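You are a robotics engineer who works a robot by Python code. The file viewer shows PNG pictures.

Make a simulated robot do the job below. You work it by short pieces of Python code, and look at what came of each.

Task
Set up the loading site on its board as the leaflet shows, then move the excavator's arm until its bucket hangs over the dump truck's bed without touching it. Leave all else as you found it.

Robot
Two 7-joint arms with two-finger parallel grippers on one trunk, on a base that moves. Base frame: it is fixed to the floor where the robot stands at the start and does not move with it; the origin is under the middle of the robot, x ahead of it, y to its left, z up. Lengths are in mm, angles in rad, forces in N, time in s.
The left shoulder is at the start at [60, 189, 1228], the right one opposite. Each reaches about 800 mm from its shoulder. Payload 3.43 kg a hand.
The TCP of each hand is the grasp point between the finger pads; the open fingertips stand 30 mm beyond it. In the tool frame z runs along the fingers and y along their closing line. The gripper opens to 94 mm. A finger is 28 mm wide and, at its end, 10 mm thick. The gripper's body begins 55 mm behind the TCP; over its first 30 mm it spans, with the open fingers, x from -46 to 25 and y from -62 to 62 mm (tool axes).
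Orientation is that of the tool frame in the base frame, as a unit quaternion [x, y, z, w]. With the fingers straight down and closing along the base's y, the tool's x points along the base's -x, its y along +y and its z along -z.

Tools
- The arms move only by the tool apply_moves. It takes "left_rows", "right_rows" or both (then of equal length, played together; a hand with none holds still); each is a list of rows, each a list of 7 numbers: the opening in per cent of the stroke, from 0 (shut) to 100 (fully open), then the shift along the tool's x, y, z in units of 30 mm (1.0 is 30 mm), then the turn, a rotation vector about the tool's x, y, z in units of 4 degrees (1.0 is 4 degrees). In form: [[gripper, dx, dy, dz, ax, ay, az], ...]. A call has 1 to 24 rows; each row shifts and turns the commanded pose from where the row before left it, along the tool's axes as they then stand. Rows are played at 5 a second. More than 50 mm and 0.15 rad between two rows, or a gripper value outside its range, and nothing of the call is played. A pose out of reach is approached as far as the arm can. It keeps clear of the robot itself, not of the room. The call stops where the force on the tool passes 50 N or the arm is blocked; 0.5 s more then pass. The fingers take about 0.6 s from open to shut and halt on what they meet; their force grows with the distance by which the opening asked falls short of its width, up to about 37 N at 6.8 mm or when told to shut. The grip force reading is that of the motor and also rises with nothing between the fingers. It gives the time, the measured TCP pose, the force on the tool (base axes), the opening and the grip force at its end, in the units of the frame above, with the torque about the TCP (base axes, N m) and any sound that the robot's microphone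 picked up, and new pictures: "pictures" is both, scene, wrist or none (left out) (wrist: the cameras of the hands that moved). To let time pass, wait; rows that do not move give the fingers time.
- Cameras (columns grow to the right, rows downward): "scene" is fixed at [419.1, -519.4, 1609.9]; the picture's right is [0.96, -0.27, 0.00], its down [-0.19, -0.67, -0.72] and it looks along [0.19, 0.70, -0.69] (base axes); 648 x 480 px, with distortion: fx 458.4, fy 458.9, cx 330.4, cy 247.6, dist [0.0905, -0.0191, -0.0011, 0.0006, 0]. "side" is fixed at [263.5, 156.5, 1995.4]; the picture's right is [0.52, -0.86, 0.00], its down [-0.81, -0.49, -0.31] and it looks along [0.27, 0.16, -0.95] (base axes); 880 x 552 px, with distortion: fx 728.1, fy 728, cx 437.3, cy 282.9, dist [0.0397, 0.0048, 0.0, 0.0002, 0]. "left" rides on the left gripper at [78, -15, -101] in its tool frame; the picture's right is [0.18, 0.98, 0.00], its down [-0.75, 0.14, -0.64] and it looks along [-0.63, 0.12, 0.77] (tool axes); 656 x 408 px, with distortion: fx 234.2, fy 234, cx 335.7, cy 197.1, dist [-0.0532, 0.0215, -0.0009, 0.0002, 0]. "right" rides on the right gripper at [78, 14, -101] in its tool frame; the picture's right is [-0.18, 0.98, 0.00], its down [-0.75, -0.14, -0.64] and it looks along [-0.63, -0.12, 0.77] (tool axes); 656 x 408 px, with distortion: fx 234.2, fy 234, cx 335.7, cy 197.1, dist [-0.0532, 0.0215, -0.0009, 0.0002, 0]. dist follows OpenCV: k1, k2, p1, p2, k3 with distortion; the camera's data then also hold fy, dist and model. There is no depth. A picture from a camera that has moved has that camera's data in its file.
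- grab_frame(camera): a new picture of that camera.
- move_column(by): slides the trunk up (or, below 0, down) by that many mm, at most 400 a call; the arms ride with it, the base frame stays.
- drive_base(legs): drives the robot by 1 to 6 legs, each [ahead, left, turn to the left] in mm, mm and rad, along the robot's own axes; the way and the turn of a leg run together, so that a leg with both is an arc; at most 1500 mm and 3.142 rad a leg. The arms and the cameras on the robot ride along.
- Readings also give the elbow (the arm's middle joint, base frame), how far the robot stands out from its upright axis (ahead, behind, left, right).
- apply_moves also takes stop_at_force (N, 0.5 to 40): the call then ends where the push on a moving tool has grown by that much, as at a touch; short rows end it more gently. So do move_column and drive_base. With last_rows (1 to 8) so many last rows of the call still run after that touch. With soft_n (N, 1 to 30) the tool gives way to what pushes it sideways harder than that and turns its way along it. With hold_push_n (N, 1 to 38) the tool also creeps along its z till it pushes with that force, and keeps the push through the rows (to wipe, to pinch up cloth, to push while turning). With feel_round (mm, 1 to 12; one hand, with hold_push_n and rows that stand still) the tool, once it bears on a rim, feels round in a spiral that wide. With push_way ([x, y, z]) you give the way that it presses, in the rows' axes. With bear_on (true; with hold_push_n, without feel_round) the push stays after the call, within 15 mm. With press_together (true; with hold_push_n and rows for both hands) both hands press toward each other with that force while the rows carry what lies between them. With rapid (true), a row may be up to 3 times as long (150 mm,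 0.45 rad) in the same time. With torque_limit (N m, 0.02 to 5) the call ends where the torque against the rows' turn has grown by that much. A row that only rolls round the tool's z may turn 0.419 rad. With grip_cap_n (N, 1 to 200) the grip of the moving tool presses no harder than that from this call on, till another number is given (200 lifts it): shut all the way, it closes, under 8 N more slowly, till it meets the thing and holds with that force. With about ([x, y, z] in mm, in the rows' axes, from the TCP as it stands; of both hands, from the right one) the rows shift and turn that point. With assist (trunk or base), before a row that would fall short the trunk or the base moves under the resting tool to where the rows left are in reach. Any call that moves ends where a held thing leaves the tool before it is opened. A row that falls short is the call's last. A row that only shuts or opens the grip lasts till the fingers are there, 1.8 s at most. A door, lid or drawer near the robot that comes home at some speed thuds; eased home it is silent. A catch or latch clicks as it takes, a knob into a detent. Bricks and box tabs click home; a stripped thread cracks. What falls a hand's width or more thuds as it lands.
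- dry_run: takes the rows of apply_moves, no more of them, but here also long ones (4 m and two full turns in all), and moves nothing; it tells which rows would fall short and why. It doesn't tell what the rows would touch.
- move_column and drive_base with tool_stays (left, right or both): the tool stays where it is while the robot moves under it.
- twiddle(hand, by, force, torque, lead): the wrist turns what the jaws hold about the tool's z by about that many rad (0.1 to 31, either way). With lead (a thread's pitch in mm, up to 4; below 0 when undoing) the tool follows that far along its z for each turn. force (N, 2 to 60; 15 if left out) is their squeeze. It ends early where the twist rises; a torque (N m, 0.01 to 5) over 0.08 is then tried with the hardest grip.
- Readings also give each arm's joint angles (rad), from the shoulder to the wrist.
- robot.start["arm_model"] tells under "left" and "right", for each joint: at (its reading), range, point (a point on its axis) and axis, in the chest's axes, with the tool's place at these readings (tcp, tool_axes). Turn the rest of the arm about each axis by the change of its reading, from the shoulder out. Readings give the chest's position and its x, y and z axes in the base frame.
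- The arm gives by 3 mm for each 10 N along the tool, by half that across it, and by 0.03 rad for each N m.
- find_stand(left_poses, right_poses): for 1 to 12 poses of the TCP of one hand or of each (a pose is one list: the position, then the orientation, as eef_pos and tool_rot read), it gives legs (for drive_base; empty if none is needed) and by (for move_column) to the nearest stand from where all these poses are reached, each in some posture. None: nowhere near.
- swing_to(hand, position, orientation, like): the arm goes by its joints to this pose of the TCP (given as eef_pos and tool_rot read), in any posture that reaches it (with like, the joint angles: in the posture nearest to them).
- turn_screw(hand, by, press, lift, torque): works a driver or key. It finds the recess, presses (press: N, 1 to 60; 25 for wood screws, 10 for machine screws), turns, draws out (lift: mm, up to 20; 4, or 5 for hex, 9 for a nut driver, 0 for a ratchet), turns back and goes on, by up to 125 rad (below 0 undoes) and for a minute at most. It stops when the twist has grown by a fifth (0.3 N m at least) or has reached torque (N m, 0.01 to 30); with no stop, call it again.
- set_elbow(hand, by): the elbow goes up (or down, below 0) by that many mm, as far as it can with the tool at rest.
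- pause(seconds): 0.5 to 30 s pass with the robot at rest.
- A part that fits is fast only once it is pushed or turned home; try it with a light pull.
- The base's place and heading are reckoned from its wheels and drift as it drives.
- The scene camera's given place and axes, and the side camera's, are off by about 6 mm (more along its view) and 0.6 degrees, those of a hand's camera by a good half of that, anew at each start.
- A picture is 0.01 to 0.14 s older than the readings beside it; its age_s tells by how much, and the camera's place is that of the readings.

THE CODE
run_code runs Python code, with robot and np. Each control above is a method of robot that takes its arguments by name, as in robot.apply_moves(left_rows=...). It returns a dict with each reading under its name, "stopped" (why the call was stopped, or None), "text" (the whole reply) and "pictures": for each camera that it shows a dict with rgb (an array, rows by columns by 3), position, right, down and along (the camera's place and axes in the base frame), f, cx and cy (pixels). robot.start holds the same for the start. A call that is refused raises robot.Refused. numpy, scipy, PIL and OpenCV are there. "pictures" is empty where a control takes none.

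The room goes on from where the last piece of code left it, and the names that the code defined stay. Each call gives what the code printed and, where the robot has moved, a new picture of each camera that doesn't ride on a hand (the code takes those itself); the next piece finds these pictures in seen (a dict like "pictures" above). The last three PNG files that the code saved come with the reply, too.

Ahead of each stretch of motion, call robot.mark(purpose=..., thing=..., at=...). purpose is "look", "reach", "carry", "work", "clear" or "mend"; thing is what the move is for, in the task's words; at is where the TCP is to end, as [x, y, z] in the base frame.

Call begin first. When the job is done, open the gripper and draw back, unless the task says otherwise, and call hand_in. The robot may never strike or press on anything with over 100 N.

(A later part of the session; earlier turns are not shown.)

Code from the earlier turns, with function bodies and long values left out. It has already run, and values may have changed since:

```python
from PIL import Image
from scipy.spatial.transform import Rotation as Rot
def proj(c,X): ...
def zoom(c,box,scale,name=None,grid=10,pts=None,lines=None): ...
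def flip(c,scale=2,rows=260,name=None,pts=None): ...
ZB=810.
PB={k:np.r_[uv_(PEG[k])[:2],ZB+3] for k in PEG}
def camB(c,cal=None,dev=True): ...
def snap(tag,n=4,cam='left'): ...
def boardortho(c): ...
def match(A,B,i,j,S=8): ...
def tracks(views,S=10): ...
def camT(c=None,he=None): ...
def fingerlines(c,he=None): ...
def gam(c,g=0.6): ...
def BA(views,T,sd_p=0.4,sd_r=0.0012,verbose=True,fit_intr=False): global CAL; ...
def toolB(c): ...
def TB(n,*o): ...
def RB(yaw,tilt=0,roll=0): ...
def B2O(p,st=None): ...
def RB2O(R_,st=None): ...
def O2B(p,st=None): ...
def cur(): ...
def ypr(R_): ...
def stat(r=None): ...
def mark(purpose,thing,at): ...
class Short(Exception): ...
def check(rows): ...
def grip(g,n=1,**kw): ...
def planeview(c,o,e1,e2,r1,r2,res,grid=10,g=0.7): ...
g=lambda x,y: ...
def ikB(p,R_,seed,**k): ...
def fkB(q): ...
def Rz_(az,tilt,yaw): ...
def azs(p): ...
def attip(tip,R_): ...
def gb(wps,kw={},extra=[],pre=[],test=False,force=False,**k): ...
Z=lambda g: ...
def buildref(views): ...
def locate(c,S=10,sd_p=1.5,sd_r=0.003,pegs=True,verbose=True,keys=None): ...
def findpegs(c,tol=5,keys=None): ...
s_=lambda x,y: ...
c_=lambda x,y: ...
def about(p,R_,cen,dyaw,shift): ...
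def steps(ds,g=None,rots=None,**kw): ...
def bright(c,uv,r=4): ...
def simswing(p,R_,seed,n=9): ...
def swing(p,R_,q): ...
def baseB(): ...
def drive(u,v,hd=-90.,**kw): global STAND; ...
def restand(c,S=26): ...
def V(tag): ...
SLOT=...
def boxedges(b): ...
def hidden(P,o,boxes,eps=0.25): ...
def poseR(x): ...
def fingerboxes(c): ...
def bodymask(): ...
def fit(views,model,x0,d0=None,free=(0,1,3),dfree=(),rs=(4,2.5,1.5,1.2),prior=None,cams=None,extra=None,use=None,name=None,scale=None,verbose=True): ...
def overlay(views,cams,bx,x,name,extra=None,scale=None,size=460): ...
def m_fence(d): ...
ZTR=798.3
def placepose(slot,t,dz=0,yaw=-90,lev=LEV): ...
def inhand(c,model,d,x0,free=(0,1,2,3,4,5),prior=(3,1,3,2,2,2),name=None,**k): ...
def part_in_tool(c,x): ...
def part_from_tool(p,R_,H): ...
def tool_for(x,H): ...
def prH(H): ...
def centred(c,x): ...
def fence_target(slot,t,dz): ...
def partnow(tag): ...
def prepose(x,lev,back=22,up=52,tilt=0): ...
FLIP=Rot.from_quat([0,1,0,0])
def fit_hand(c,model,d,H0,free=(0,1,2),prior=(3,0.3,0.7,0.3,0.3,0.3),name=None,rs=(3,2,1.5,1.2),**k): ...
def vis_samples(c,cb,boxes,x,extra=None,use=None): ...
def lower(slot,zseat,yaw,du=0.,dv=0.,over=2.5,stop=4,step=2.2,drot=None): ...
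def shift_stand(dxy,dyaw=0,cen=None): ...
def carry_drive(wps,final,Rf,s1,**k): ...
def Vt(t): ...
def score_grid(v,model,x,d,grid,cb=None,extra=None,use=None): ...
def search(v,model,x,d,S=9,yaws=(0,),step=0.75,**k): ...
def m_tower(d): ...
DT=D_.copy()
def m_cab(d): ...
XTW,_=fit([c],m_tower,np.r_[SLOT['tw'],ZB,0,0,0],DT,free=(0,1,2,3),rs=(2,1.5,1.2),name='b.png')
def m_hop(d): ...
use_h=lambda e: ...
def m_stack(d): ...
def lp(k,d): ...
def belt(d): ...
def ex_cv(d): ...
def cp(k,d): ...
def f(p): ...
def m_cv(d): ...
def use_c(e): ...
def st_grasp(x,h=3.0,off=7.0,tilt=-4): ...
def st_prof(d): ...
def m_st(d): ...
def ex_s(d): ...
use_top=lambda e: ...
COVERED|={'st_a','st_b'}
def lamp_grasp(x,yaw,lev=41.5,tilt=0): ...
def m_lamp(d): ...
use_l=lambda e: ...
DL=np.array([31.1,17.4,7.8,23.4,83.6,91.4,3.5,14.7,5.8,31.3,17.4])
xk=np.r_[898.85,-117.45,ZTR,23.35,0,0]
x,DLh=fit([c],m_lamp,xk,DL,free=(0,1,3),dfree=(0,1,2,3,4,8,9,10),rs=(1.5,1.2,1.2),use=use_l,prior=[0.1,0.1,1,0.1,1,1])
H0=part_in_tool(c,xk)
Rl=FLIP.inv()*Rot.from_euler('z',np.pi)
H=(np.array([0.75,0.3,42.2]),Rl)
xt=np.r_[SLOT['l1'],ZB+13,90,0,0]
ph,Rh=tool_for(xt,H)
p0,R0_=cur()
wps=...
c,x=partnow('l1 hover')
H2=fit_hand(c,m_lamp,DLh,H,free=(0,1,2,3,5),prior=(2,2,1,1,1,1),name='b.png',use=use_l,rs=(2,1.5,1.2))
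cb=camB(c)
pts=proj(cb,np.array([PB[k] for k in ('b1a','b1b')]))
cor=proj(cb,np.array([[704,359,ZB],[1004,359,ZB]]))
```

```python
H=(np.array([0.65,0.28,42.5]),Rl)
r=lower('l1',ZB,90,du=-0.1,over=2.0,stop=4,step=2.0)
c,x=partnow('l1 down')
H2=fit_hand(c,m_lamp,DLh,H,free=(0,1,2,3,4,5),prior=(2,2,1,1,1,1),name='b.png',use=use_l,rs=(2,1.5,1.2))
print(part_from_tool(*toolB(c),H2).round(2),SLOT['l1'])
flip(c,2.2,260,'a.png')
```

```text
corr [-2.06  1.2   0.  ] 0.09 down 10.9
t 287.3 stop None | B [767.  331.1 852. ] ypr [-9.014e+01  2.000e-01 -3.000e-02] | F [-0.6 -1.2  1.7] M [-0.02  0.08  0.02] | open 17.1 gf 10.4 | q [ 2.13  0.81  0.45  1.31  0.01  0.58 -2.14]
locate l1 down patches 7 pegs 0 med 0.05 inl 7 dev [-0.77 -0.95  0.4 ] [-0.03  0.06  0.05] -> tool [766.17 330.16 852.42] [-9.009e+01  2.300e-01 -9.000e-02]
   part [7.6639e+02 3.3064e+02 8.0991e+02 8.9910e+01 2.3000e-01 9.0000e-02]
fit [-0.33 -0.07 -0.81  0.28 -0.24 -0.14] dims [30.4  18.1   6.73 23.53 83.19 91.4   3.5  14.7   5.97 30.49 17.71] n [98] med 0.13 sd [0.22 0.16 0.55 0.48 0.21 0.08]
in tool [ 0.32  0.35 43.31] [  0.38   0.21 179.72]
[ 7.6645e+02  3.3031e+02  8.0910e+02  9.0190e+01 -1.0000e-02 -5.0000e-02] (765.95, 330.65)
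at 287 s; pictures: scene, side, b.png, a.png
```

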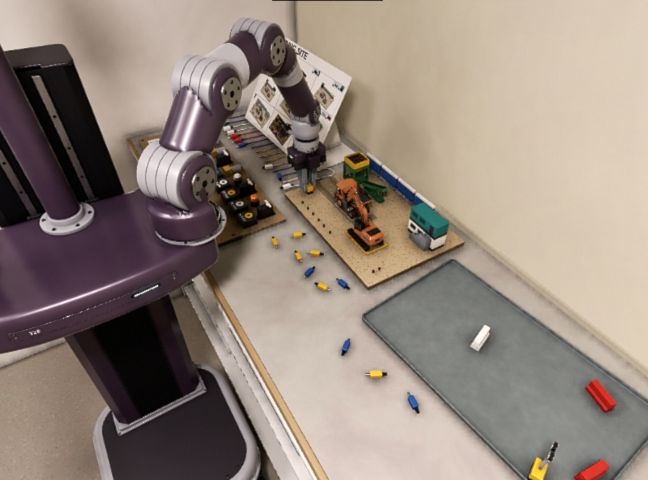

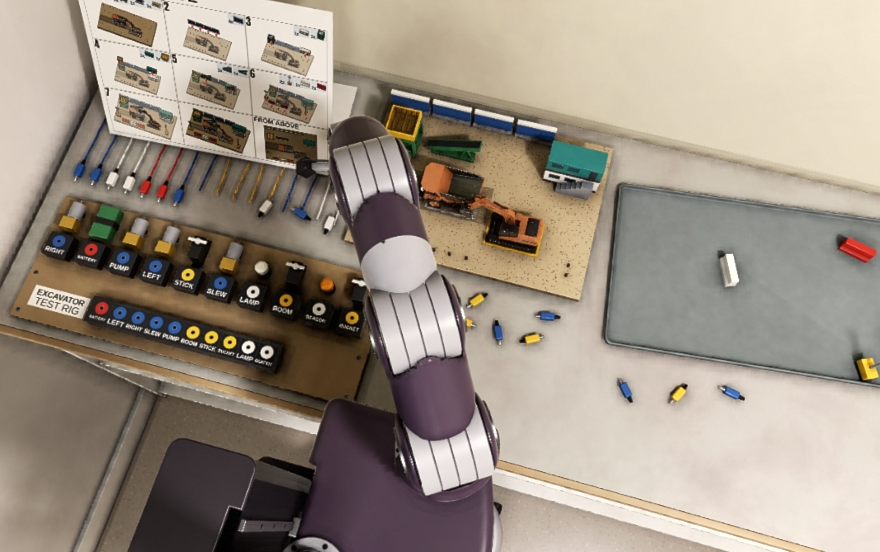

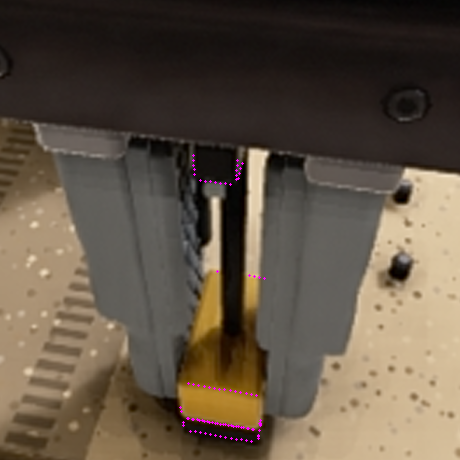

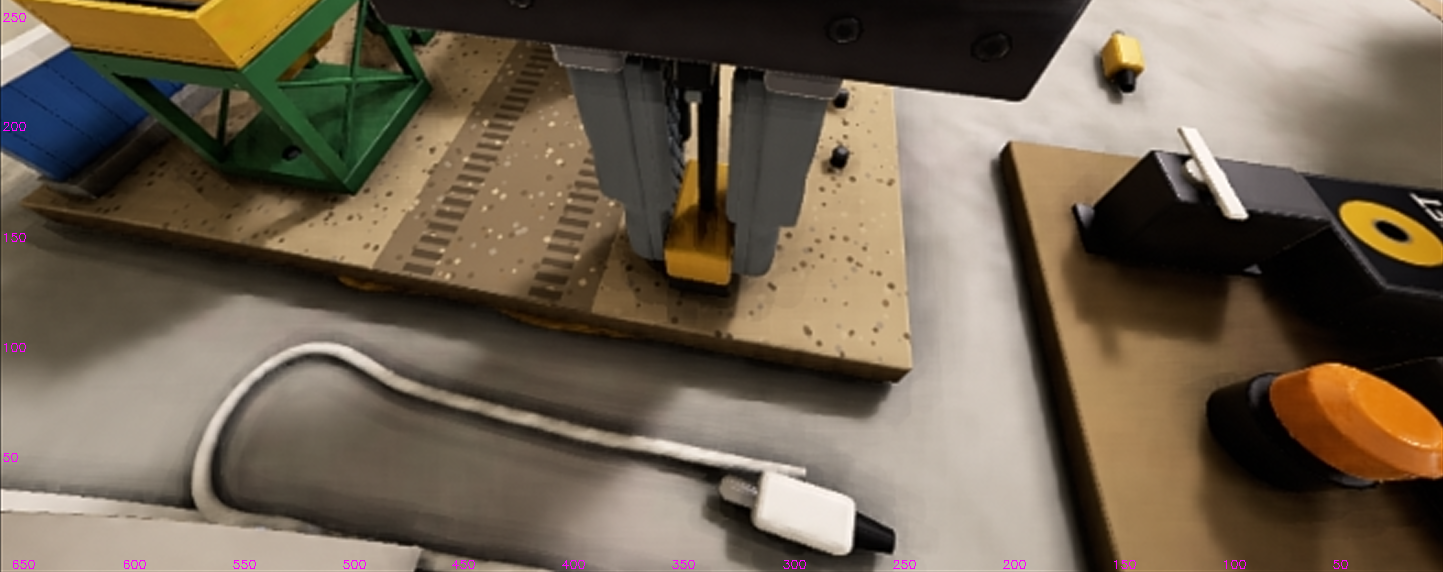

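```python
def m_bar(d): return [(-d[0]/2,d[0]/2,-d[1]/2,d[1]/2,0,d[2]),(-d[5]/2,d[5]/2,-d[3]/2,d[3]/2,d[2],d[4])]
DB=np.array([50,16,8,10,24,50.]); ims=[]
for t,x0 in (('fD at',[830,-288,ZTR,20,0,0]),('tw pre',[830,-290,ZTR,20,0,0]),('ho pre',[830,-288,ZTR,20,0,0]),('tw at',[790,-582,ZTR,0,0,0]),('tw pre',[920,-507,ZTR,-105,0,0]),('ho pre',[920,-505,ZTR,-105,0,0])):
    v=Vt(t); x=search(v,m_bar,np.array(x0,float),DB,S=14,yaws=range(-20,21,4),step=1.0); x,D_=fit([v],m_bar,x,DB,dfree=range(6),rs=(3,2,1.5,1.2),name='a.png'); ims.append(np.array(Image.open('a.png')))
Image.fromarray(np.vstack([np.hstack(ims[:3]),np.hstack(ims[3:])])).save('a.png')
```

```text
search 9.32 [ 822.  -299.   798.3   20.     0.     0. ]
fit [ 822.74 -297.96  798.3    19.63    0.      0.  ] dims [53.5  17.59  6.74  8.34 20.79 53.53] n [204] med 0.07 sd [0.1  0.09 0.07 0.19 0.15 0.12 0.17 0.15 0.16]
search 10.27 [ 822.  -303.   798.3   20.     0.     0. ]
fit [ 823.97 -298.18  798.3    19.58    0.      0.  ] dims [57.04 23.85  6.7  12.42 20.58 50.83] n [197] med 0.13 sd [0.14 0.19 0.13 0.37 0.24 0.19 0.1  0.23 0.22]
search 11.29 [ 824.  -298.   798.3   20.     0.     0. ]
fit [ 823.6  -296.37  798.3    19.74    0.      0.  ] dims [50.18 12.06 10.1  12.05 24.61 49.83] n [176] med 0.05 sd [0.78 0.31 0.12 1.65 0.24 0.2  0.08 0.25 1.65]
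search 9.97 [ 785.  -580.   798.3   -4.     0.     0. ]
fit [ 784.93 -582.25  798.3    -5.      0.      0.  ] dims [51.08 21.52  7.02 12.24 22.89 50.39] n [254] med 0.11 sd [0.08 0.22 0.1  0.2  0.41 0.17 0.07 0.3  0.15]
search 12.94 [ 915.  -504.   798.3 -105.     0.     0. ]
fit [ 918.82 -505.39  798.3  -104.89    0.      0.  ] dims [49.78 24.82  7.53 12.03 21.13 49.82] n [125] med 0.12 sd [0.32 0.14 0.28 0.4  0.55 0.28 0.2  0.36 0.3 ]
search 11.73 [ 917.  -499.   798.3 -105.     0.     0. ]
fit [ 921.2  -498.73  798.3  -105.21    0.      0.  ] dims [49.16 25.64  7.08 11.81 21.05 37.97] n [182] med 0.13 sd [0.18 0.21 0.22 0.36 0.34 0.16 0.15 0.21 0.64]
at 287 s; pictures: a.png
```

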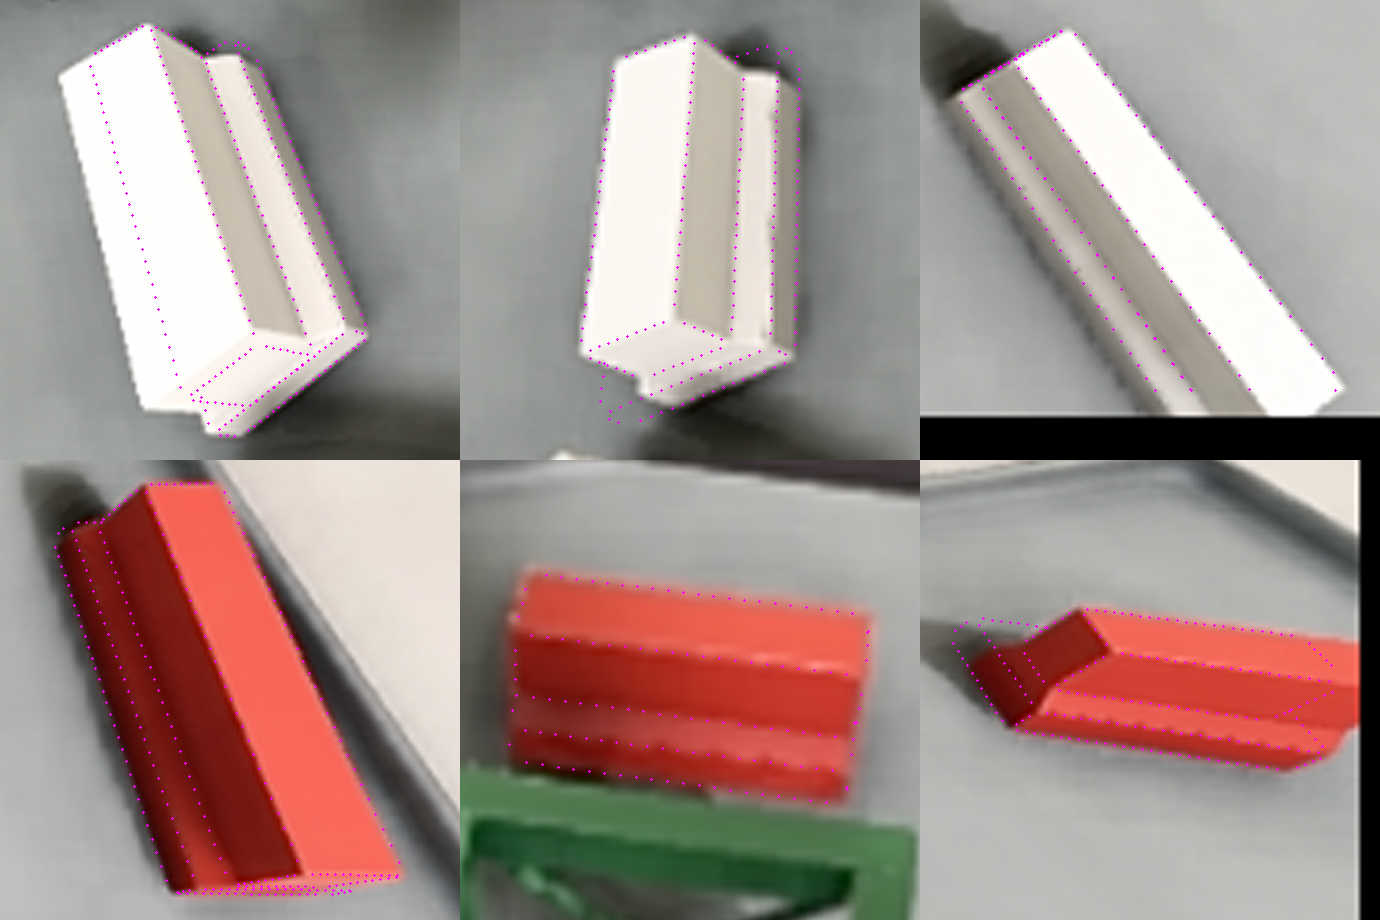

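```python
def b_prof(d): 
    L,w0,h0,w1,h1,h2=d; R_=[(w0/2,0),(w0/2,h0),(w1/2,h1),(w1/2,h2)]; return R_+[(-a,b) for a,b in R_[::-1]]
def m_bar(d):
    L,w0,h0,w1,h1,h2=d; s=lambda w: round(w/2-0.15,1)+0.00377
    return [(-L/2+.1,L/2-.1,-s(w0),s(w0),.1,h0-.1),(-L/2+.1,L/2-.1,-s((w0+w1)/2),s((w0+w1)/2),.1,(h0+h1)/2-.1),(-L/2+.1,L/2-.1,-s(w1),s(w1),.1,h2-.1)]
def ex_b(d):
    P=b_prof(d); L=d[0]/2; E=[]
    for a,b in zip(P,P[1:]+P[:1]):
        E+=[[[s*L,a[0],a[1]],[s*L,b[0],b[1]]] for s in (-1,1)]+[[[-L,a[0],a[1]],[L,a[0],a[1]]]]
    return E
DB=np.array([50,18,7,12,12,26.]); ims=[]; XB={}
for t,k,x0 in (('fD at','w',[822,-298,ZTR,19.7,0,0]),('tw pre','w',[822,-301,ZTR,19.7,0,0]),('ho pre','w',[822,-297,ZTR,19.7,0,0]),('tw at','rB',[785,-580,ZTR,-5,0,0]),('tw pre','rA',[916,-505,ZTR,-105,0,0]),('ho pre','rA',[917,-499,ZTR,-105,0,0])):
    v=Vt(t); x=search(v,m_bar,np.array(x0,float),DB,S=6,use=use_c,extra=ex_b,step=0.5); x,D_=fit([v],m_bar,x,DB,dfree=range(6),rs=(3,2,1.5,1.2),name='a.png',use=use_c,extra=ex_b); ims.append(np.array(Image.open('a.png'))); XB[k]=x
Image.fromarray(np.vstack([np.hstack(ims[:3]),np.hstack(ims[3:])])).save('a.png')
```

```text
search 14.36 [ 821.  -298.5  798.3   19.7    0.     0. ]
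fit [ 820.86 -298.79  798.3    19.63    0.      0.  ] dims [49.43 17.25  6.63 11.88 12.19 25.64] n [241] med 0.08 sd [0.06 0.09 0.06 0.13 0.14 0.15 0.04 0.21 0.16]
search 16.7 [ 821.5 -302.5  798.3   19.7    0.     0. ]
fit [ 821.68 -302.53  798.3    19.59    0.      0.  ] dims [49.72 17.3   6.77 12.08 12.07 25.64] n [178] med 0.12 sd [0.1  0.17 0.14 0.2  0.28 0.21 0.09 0.28 0.22]
search 15.39 [ 823.  -295.5  798.3   19.7    0.     0. ]
fit [ 823.16 -295.34  798.3    19.8     0.      0.  ] dims [50.02 19.91 10.5  11.91 12.2  26.55] n [170] med 0.07 sd [1.12 0.92 0.12 2.28 1.8  0.26 0.13 1.67 1.55]
search 13.98 [ 784.5 -580.5  798.3   -5.     0.     0. ]
fit [ 784.41 -580.64  798.3    -5.09    0.      0.  ] dims [49.87 18.4   6.97 12.06 11.92 25.09] n [222] med 0.1 sd [0.08 0.3  0.1  0.17 0.58 0.18 0.07 0.56 0.41]
search 15.14 [ 915.  -504.5  798.3 -105.     0.     0. ]
fit [ 915.52 -504.63  798.3  -104.91    0.      0.  ] dims [49.44 18.07  7.51 11.83 11.41 24.74] n [123] med 0.11 sd [0.91 0.27 0.28 0.37 1.85 0.28 0.2  1.08 1.  ]
search 16.29 [ 917.  -497.   798.3 -105.     0.     0. ]
fit [ 917.16 -497.57  798.3  -105.28    0.      0.  ] dims [48.96 17.26  7.05 11.57 11.53 25.19] n [176] med 0.11 sd [0.12 0.21 0.21 0.37 0.27 0.17 0.15 0.22 0.15]
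at 287 s; pictures: a.png
```

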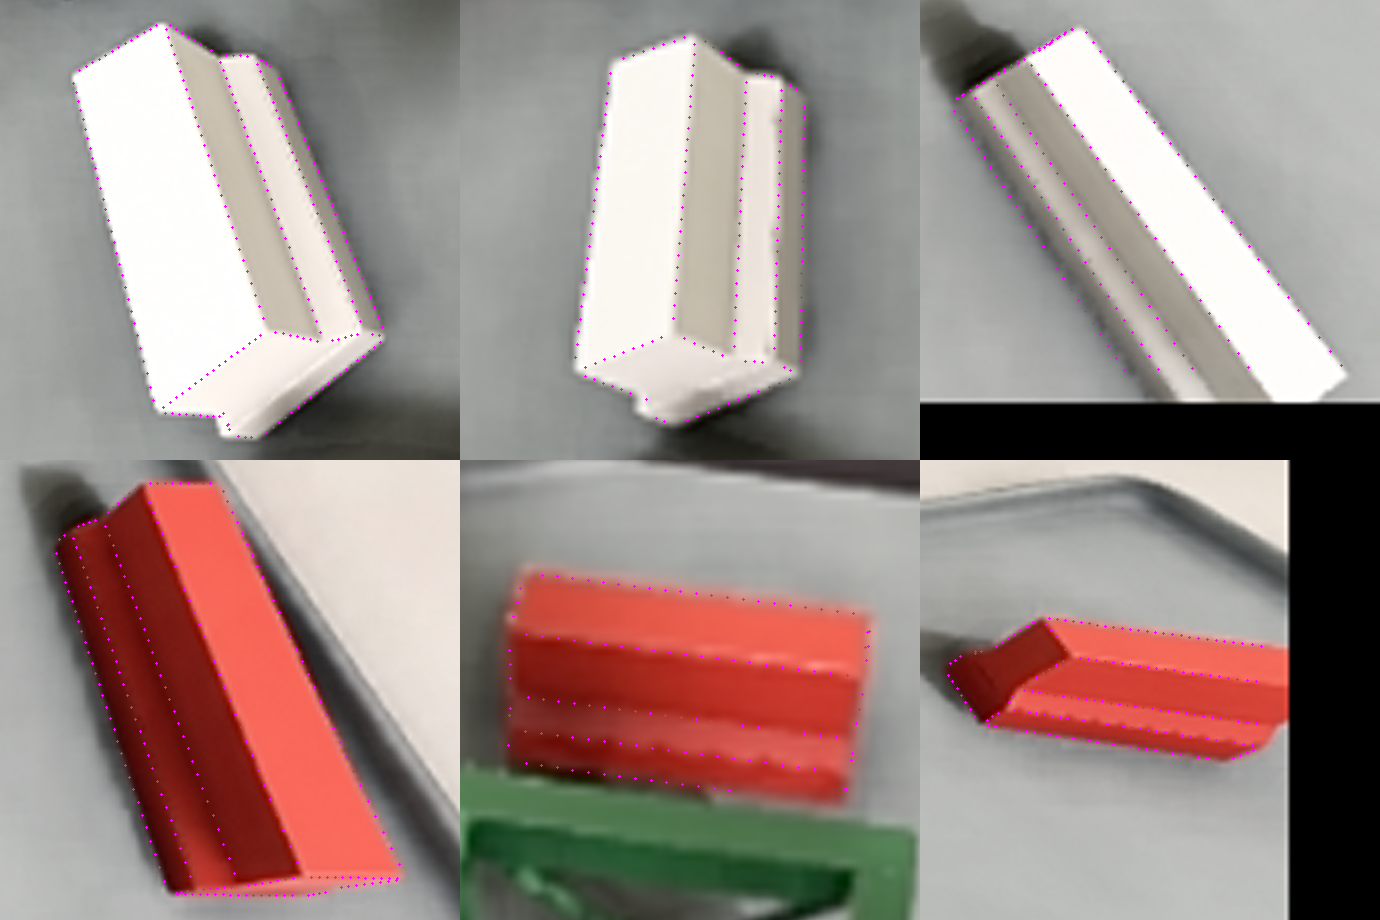

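```python
DB=np.array([49.7,17.5,6.8,12,12,25.5]); XB['w']=np.r_[822,-297.5,ZTR,19.7,0,0]; XB['rB']=np.r_[785,-577,ZTR,-5,0,0]; XB['rA']=np.r_[916.5,-500,ZTR,-105,0,0]
COVERED|={'l1a','l1b'}
p0,R0_=cur()
mark('clear','lamp mast',p0+[0,-42,26])
r=gb([(p0+[0,-4,10],R0_,40),(p0+[0,-44,28],R0_,40)],pre=[Z(28),Z(38)],vmax=20,blend=8)
c=snap('l1 rel'); locate(c)
XL1,_=fit([c],m_lamp,np.r_[SLOT['l1'],ZB,90,0,0],DL,free=(0,1,2,3),prior=[3,3,2,3,1,1],rs=(2,1.5,1.2),use=use_l,name='c.png')
xl2=np.r_[710,-532,ZTR,22.8,0,0]; pg,Rg=lamp_grasp(xl2,22.8); pp=pg+[0,0,92]
mark('reach','second lamp mast',pg)
r=carry_drive([(np.array([706,190,900.]),RB(-72),40),(np.array([700,-40,915.]),RB(-25),40)],pp,Rg,(386,-135),g=40,vmax=36,blend=18)
c=snap('l2 pre')
x=search(c,m_lamp,xl2,DL,S=9,use=use_l); xl2,D_=fit([c],m_lamp,x,DL,rs=(2,1.5,1.2),use=use_l,name='b.png')
flip(c,2.2,260,'a.png')
```

```text
t 289.3 stop None | B [766.3 288.4 880. ] ypr [-9.011e+01 -8.000e-02 -1.100e-01] | F [-0.7  0.3  0.3] M [ 0.03  0.   -0.03] | open 37.5 gf 0.0 | q [ 2.04  0.67  0.48  1.43 -0.    0.55 -2.04]
    rows 6 miss [ 0.1  2.2 -0.4] [ 0.31  0.02 -0.02]
locate l1 rel patches 28 pegs 1 med 0.09 inl 28 dev [-0.55 -1.65  0.06] [-0.07 -0.15  0.08] -> tool [766.09 286.61 880.17] [-9.002e+01 -1.000e-02  4.000e-02]
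fit [766.06 331.38 810.75  89.96   0.     0.  ] dims [31.1 17.4  7.8 23.4 83.6 91.4  3.5 14.7  5.8 31.3 17.4] n [329] med 0.25 sd [0.03 0.05 0.16 0.11]
before the drive at [ 709.7 -303.6  931.8]
t 294.4 stop None | B [ 711.5 -304.2  932. ] ypr [22.82 -0.2  -0.18] | F [ 0.1 -0.7 -0.4] M [-0.02 -0.   -0.03] | open 37.5 gf 0.1 | q [0.7  0.86 0.27 1.11 0.01 0.89 1.27]
    rows 20 miss [ 1.8 -0.6  0.2] [-0.24  0.11 -0.  ]
t 296.8 stop None | B [ 714.2 -531.7  932. ] ypr [22.76 -0.22 -0.22] | F [0.1 1.1 0.2] M [-0.    0.03  0.  ] | open 37.5 gf 0.0 | q [0.7  0.86 0.27 1.11 0.01 0.89 1.27]
base [198.4 -79.1 -89.8] shoulder [ 387.7 -136.  1141.9] stand 13
search 18.34 [ 707.  -532.8  798.3   22.8    0.     0. ]
fit [ 707.16 -532.97  798.3    22.78    0.      0.  ] dims [31.1 17.4  7.8 23.4 83.6 91.4  3.5 14.7  5.8 31.3 17.4] n [205] med 0.26 sd [0.06 0.05 0.28]
at 297 s; pictures: scene, side, c.png, b.png, a.png
```

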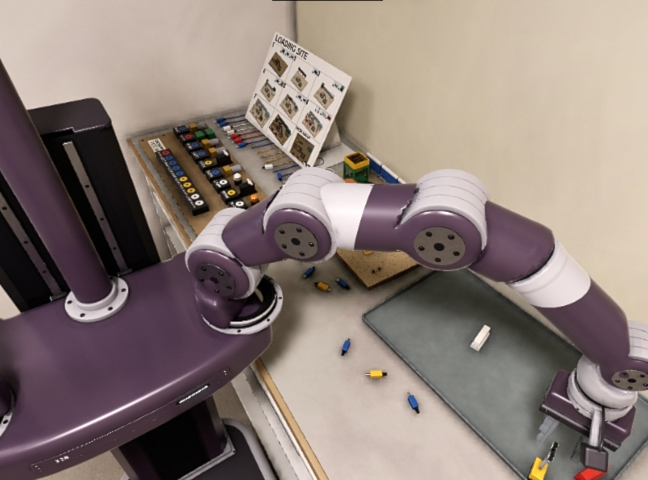

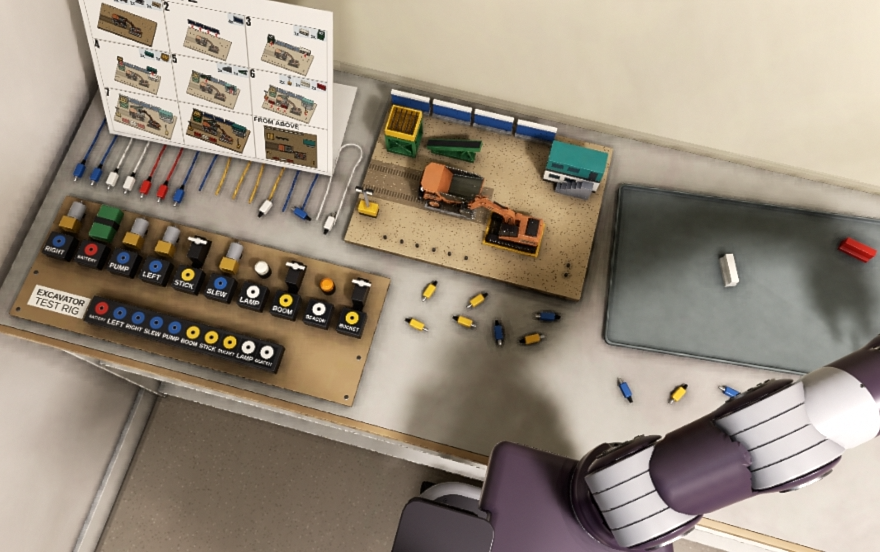

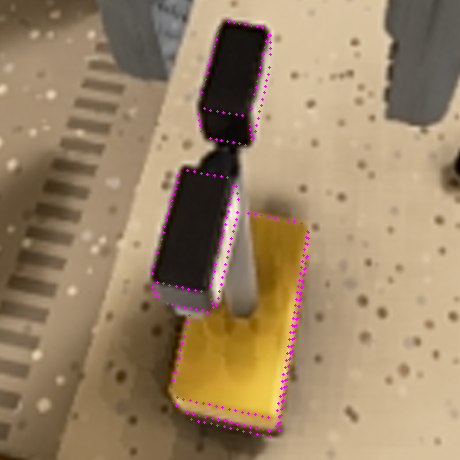

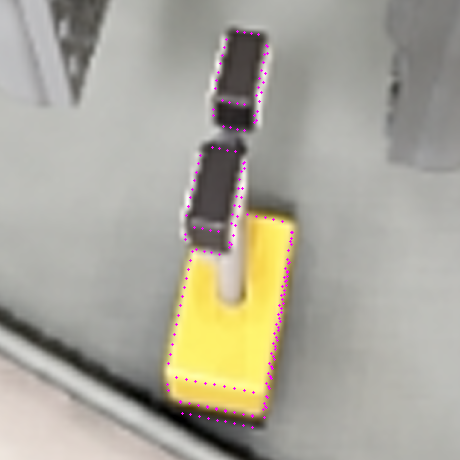

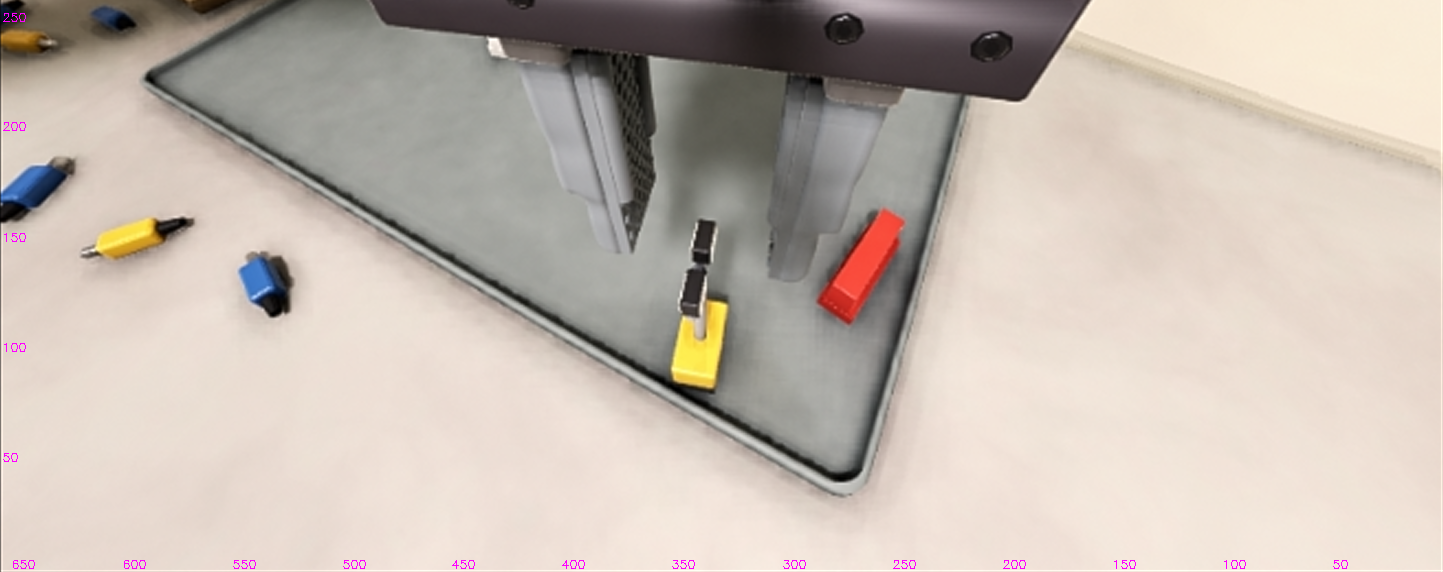

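```python
x=search(c,m_bar,XB['rB'],DB,S=9,use=use_c,extra=ex_b); XB['rB'],_=fit([c],m_bar,x,DB,rs=(2,1.5,1.2),use=use_c,extra=ex_b)
pg,Rg=lamp_grasp(xl2,xl2[3],lev=41.8)
r=gb([(pg+[0,0,74],Rg,40),(pg+[0,0,16],Rg,34),(pg,Rg,32)],vmax=22,blend=8,kw=dict(stop_at_force=4))
c=snap('l2 at')
x=search(c,m_lamp,xl2,DLh,S=3,step=0.5,use=use_l); x,_=fit([c],m_lamp,x,DLh,free=(0,1,2,3),prior=[3,3,1,3,1,1],rs=(1.5,1.2),use=use_l,name='b.png')
H0=part_in_tool(c,x); prH(H0)
flip(c,2.2,260,'a.png')
```

```text
search 15.67 [ 781.2 -577.   798.3   -5.     0.     0. ]
fit [ 781.14 -577.22  798.3    -5.1     0.      0.  ] dims [49.7 17.5  6.8 12.  12.  25.5] n [143] med 0.16 sd [0.16 0.05 0.17]
t 301.4 stop None | B [ 707.3 -533.9  838.6] ypr [22.68  0.09  0.08] | F [ 0.1 -0.   0.2] M [ 0.02  0.   -0.03] | open 34.3 gf 0.1 | q [ 0.68  1.04  0.31  1.03 -0.    0.75  1.29]
    rows 5 miss [ 0.2 -0.9 -1.5] [ 0.11 -0.05 -0.1 ]
search 18.07 [ 707.2 -533.5  798.3   22.8    0.     0. ]
fit [ 707.39 -533.3   797.83   22.9     0.      0.  ] dims [30.4  18.1   6.73 23.53 83.19 91.4   3.5  14.7   5.97 30.49 17.71] n [200] med 0.19 sd [0.11 0.07 0.22 0.17]
in tool [-0.23  0.45 40.74] [ 0.08  0.09 -0.22]
at 301 s; pictures: scene, side, b.png, a.png
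```

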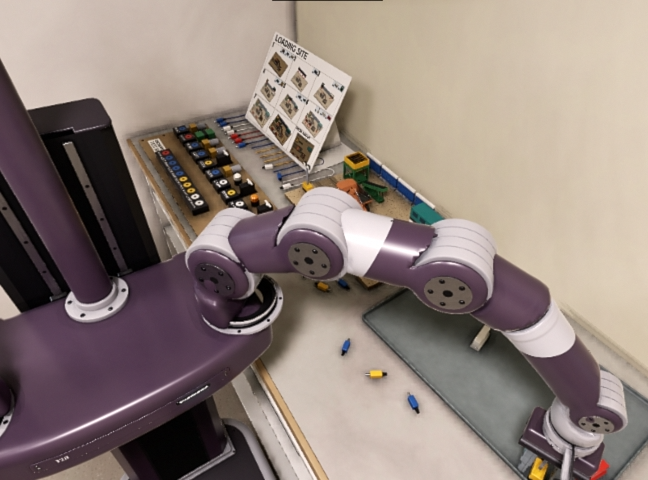

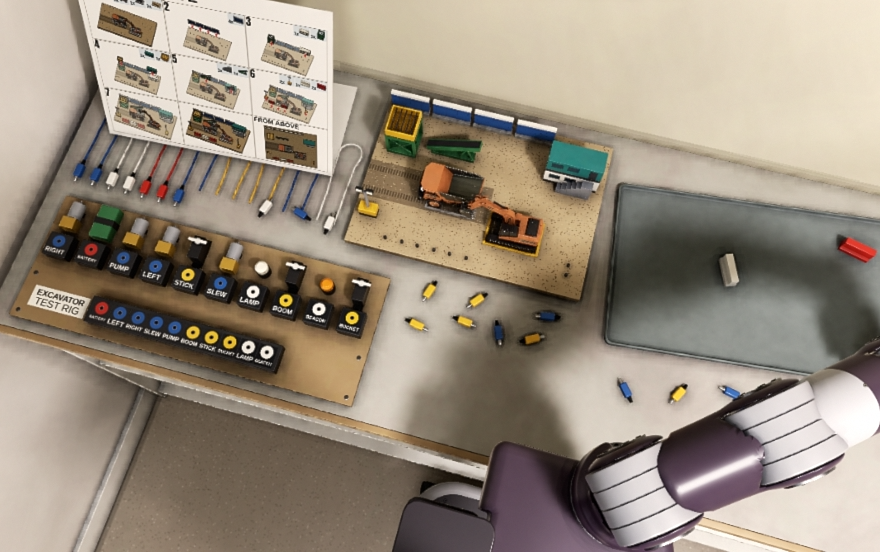

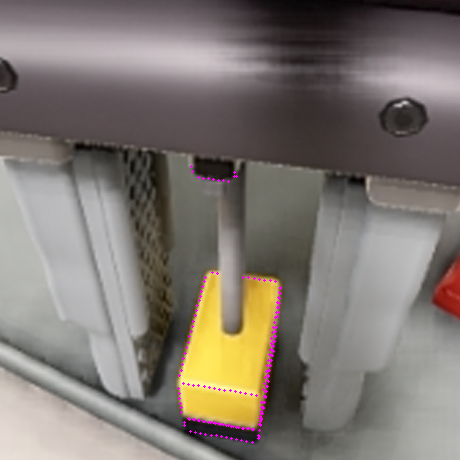

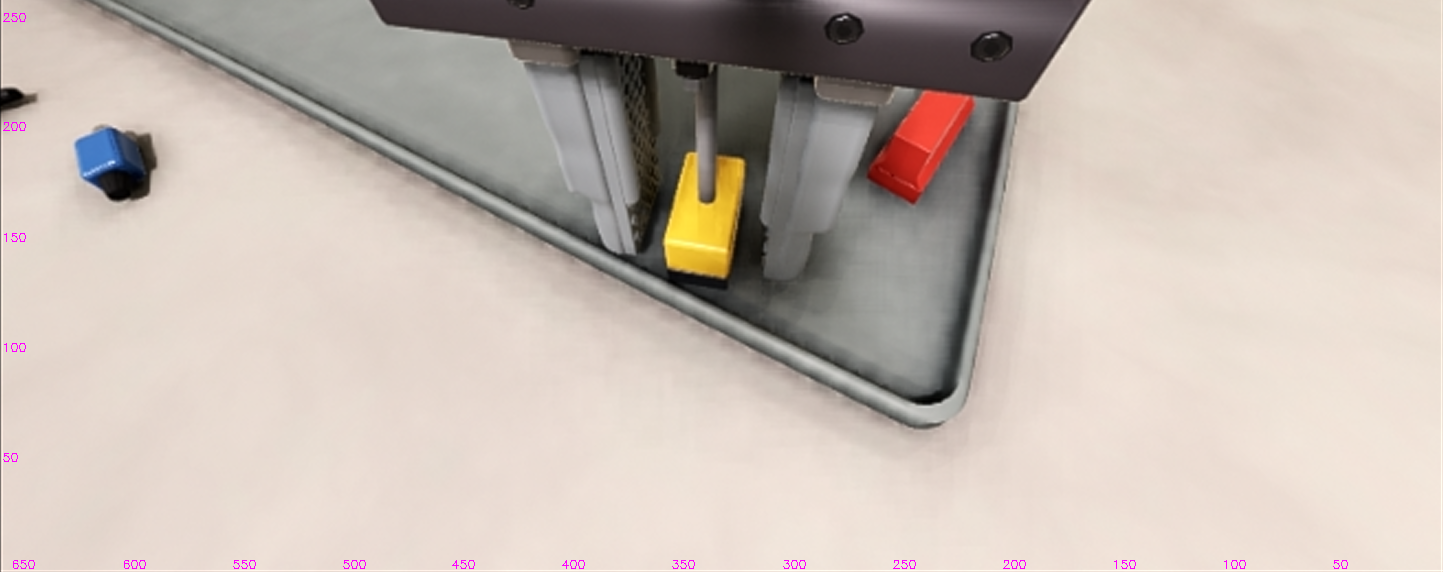

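```python
r=grip(0,grip_cap_n=12)
c=snap('l2 held')
H=fit_hand(c,m_lamp,DLh,(H0[0]*[1,0,1],FLIP.inv()),free=(0,1,2,3,5),prior=(2,2,0.5,1,1,1),use=use_l,rs=(1.5,1.2))
assert 15<r['left_opening']<22
xt=np.r_[SLOT['l2'],ZB+16,0,0,0]; ph,Rh=tool_for(xt,(H[0],FLIP.inv())); print(ph.round(1),ypr(Rh))
mark('carry','second lamp mast',ph)
p0,R0_=cur()
r=gb([(p0+[2,0,26],R0_,0),(np.array([725,-400,880.]),RB(17),0),(ph+[-3,-50,14],RB(2),0),(ph,Rh,0)],vmax=36,blend=18)
c=snap('l2 hover'); restand(c); locate(c)
H2=fit_hand(c,m_lamp,DLh,H,free=(0,1,2,3,5),prior=(2,2,1,1,1,1),name='b.png',use=use_l,rs=(2,1.5,1.2))
print(part_from_tool(*toolB(c),H2).round(2),SLOT['l2'])
flip(c,2.2,260,'a.png')
```

```text
t 303.0 stop None | B [ 707.3 -534.2  838.9] ypr [22.69  0.16  0.16] | F [ 0.  -0.6 -0.5] M [ 0.03 -0.02 -0.02] | open 17.4 gf 9.7 | q [ 0.68  1.05  0.31  1.03 -0.    0.75  1.29]
fit [ 0.4   0.12 -0.61 -0.    0.    0.01] dims [30.4  18.1   6.73 23.53 83.19 91.4   3.5  14.7   5.97 30.49 17.71] n [80] med 0.19 sd [0.15 0.17 0.26 0.47 0.11]
in tool [-0.63  0.12 41.35] [-0.01 -0.    0.  ]
[749.6 -29.4 867.3] [ 0. -0.  0.]
t 307.2 stop None | B [749.6 -29.1 865.9] ypr [ 0.23 -0.09 -0.29] | F [-0.6  0.2 -1.4] M [ 0.05 -0.01  0.02] | open 17.4 gf 10.0 | q [ 1.86  0.56  0.6   1.59  0.02  0.4  -0.3 ]
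    rows 16 miss [-0.   0.3 -1.4] [-0.29  0.09  0.24]
restand 50 inl 49 shift [-0.9 -1.2] -0.11
restand 63 inl 63 shift [-0.  -0.1] 0.01
base [199.7 -79.  -89.7] shoulder [ 388.6 -135.2 1141.8]
locate l2 hover patches 62 pegs 3 med 0.06 inl 65 dev [ 0.    0.25 -0.36] [-0.01 -0.05  0.02] -> tool [750.87 -27.71 865.62] [ 0.36 -0.04 -0.3 ]
fit [ 0.57  0.02 -1.75 -0.14  0.   -0.27] dims [30.4  18.1   6.73 23.53 83.19 91.4   3.5  14.7   5.97 30.49 17.71] n [82] med 0.2 sd [0.14 0.19 0.24 0.49 0.11]
in tool [-1.2   0.14 43.1 ] [0.26 0.   0.14]
[ 7.5204e+02 -2.7790e+01  8.2252e+02  2.2000e-01  4.0000e-02 -5.6000e-01] (750.2, -29.3)
at 307 s; pictures: scene, side, b.png, a.png
```

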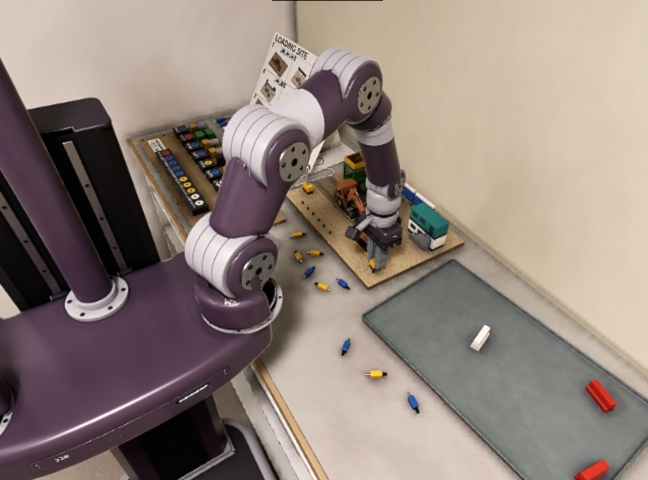

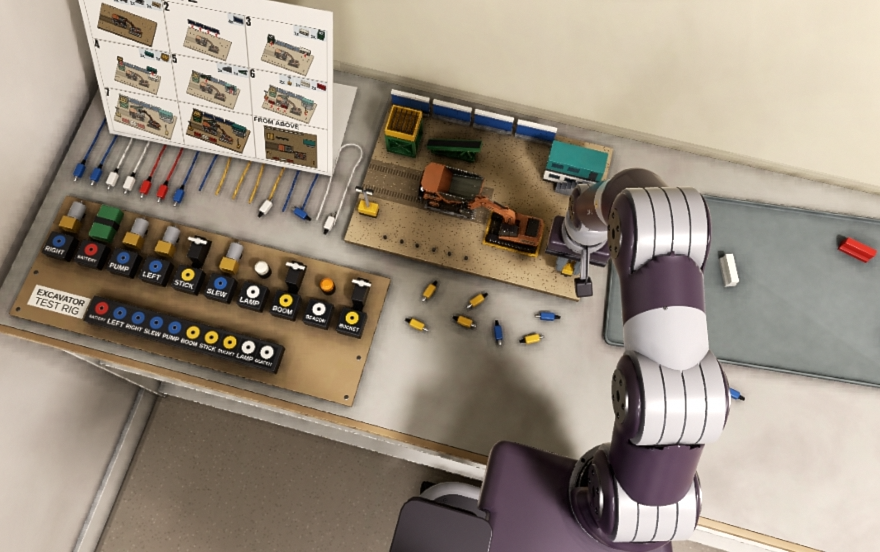

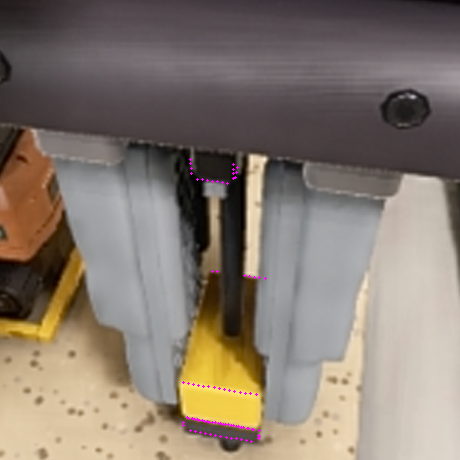

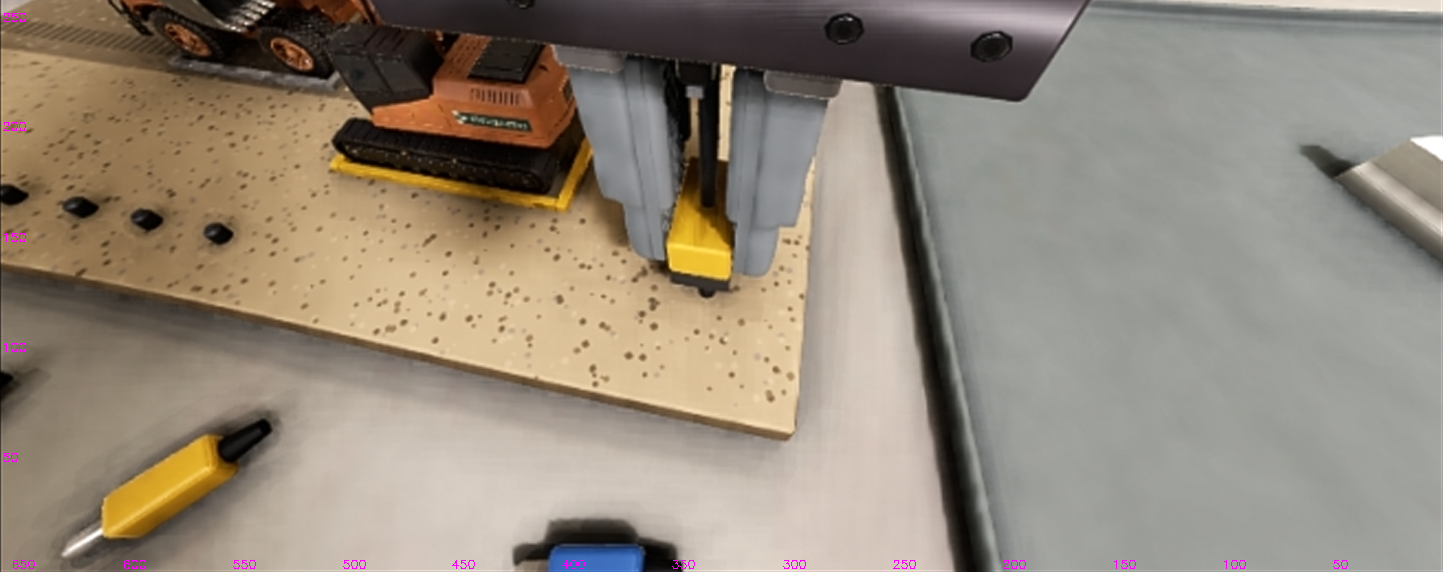

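```python
H=(np.array([-1.0,0.13,42.8]),H2[1])
r=lower('l2',ZB,0,du=0.0,over=2.5,stop=4,step=2.2)
c,x=partnow('l2 down')
H2=fit_hand(c,m_lamp,DLh,H,free=(0,1,2,3,4,5),prior=(2,2,1,1,1,1),name='b.png',use=use_l,rs=(2,1.5,1.2))
print(part_from_tool(*toolB(c),H2).round(2),SLOT['l2'])
flip(c,2.2,260,'a.png')
```

```text
corr [-1.64 -1.5   0.  ] -0.22 down 15.3
t 309.0 stop stopped in row 7 (left hand): the force on the tool changed by as much as was asked; the commanded pose now lies on the row's line, as far along as the tool got | B [748.  -29.4 858.2] ypr [-0.21 -0.08 -0.5 ] | F [ 0.4 -1.7 -0.8] M [-0.08 -0.05 -0.01] | open 17.4 gf 10.6 | q [ 1.86  0.57  0.61  1.58  0.02  0.38 -0.32]
    ["stopped in row 7 (left hand): the force on the tool changed by as much as was asked; the commanded pose now lies on the row's line, as far along as the tool got"]
locate l2 down patches 56 pegs 3 med 0.06 inl 58 dev [ 0.79  0.57 -0.24] [ 0.06 -0.07  0.06] -> tool [748.93 -28.66 858.05] [-0.15 -0.01 -0.44]
   part [ 7.4992e+02 -2.8860e+01  8.1525e+02 -2.9000e-01  1.0000e-02 -7.0000e-01]
fit [ 0.47  0.02 -1.14 -0.14  0.42 -0.17] dims [30.4  18.1   6.73 23.53 83.19 91.4   3.5  14.7   5.97 30.49 17.71] n [81] med 0.22 sd [0.25 0.2  0.59 0.49 0.24 0.13]
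in tool [-1.47  0.15 43.94] [0.43 0.42 0.27]
[ 7.5039e+02 -2.8850e+01  8.1411e+02 -4.3000e-01  4.3000e-01 -8.7000e-01] (750.2, -29.3)
at 309 s; pictures: scene, side, b.png, a.png
```

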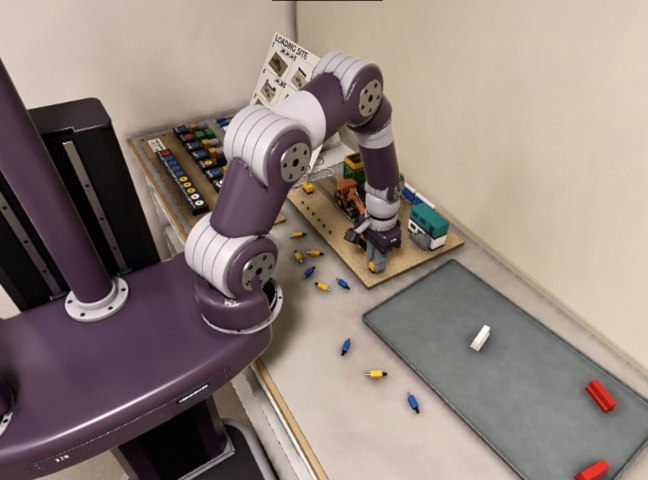

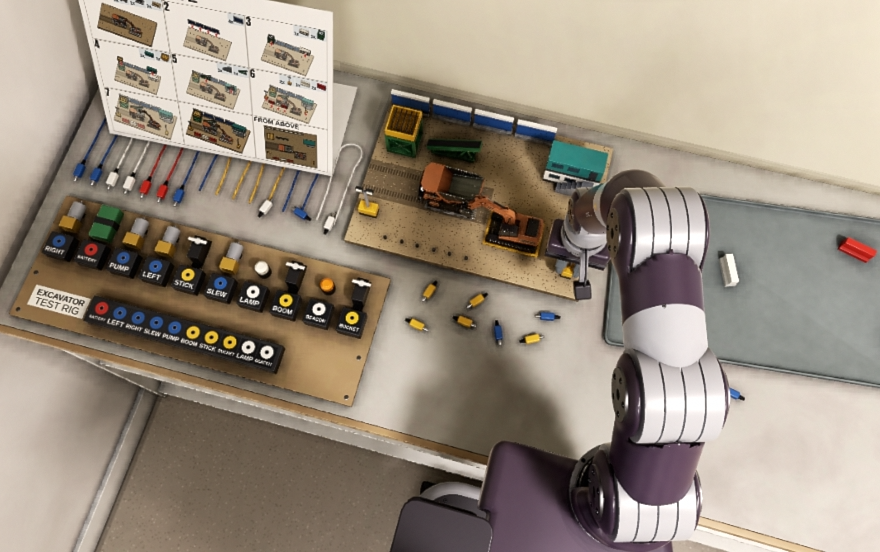

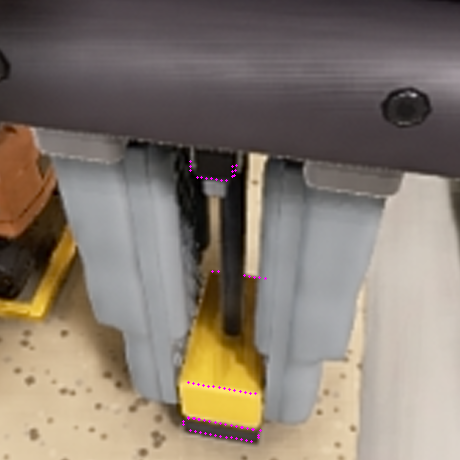

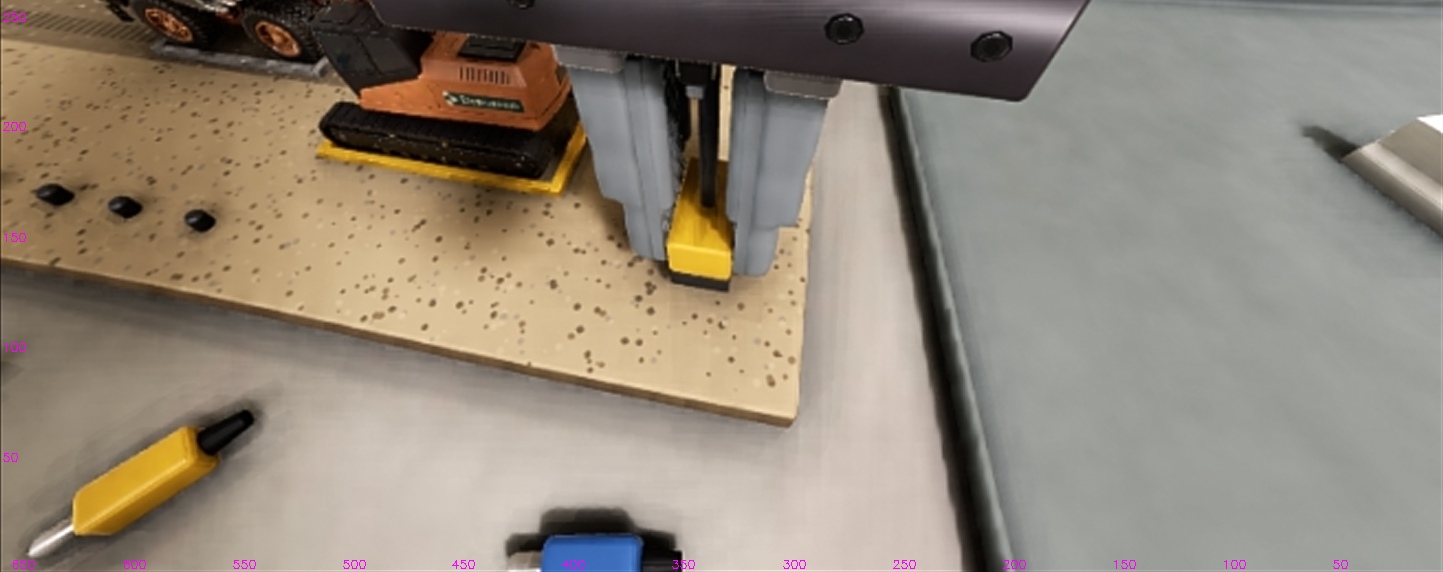

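```python
print(PB['l2a'],PB['l2b'],PB['l1a'],PB['l1b'])
ims=[]
for t in ('l2 hover','l2 down'):
    v=Vt(t); cb=camB(v); xx=part_from_tool(*toolB(v),H2 if t=='l2 down' else H)
    P=[[PB[k][0],PB[k][1],z] for k in ('l2a','l2b') for z in (810,815.5)]
    ims.append(zoom(gam(v,0.6),(315,110,365,190),10,pts=proj(cb,np.array(P)),grid=10)[::-1,::-1])
v=Vt('te hover'); uv=proj(camB(v),np.array(P)); m=uv.mean(0); ims.append(zoom(gam(v,0.6),(m[0]-25,m[1]-40,m[0]+25,m[1]+40),10,pts=uv,grid=0)[::-1,::-1])
n=min(i.shape[0] for i in ims); Image.fromarray(np.hstack([i[:n] for i in ims])).save('a.png')
```

```text
[759.30051584 -29.32548318 812.7734832 ] [741.2       -29.3       812.7734832] [765.95361459 339.54983519 812.7734832 ] [765.7827701 321.6225629 812.7734832]
at 309 s; pictures: a.png
```

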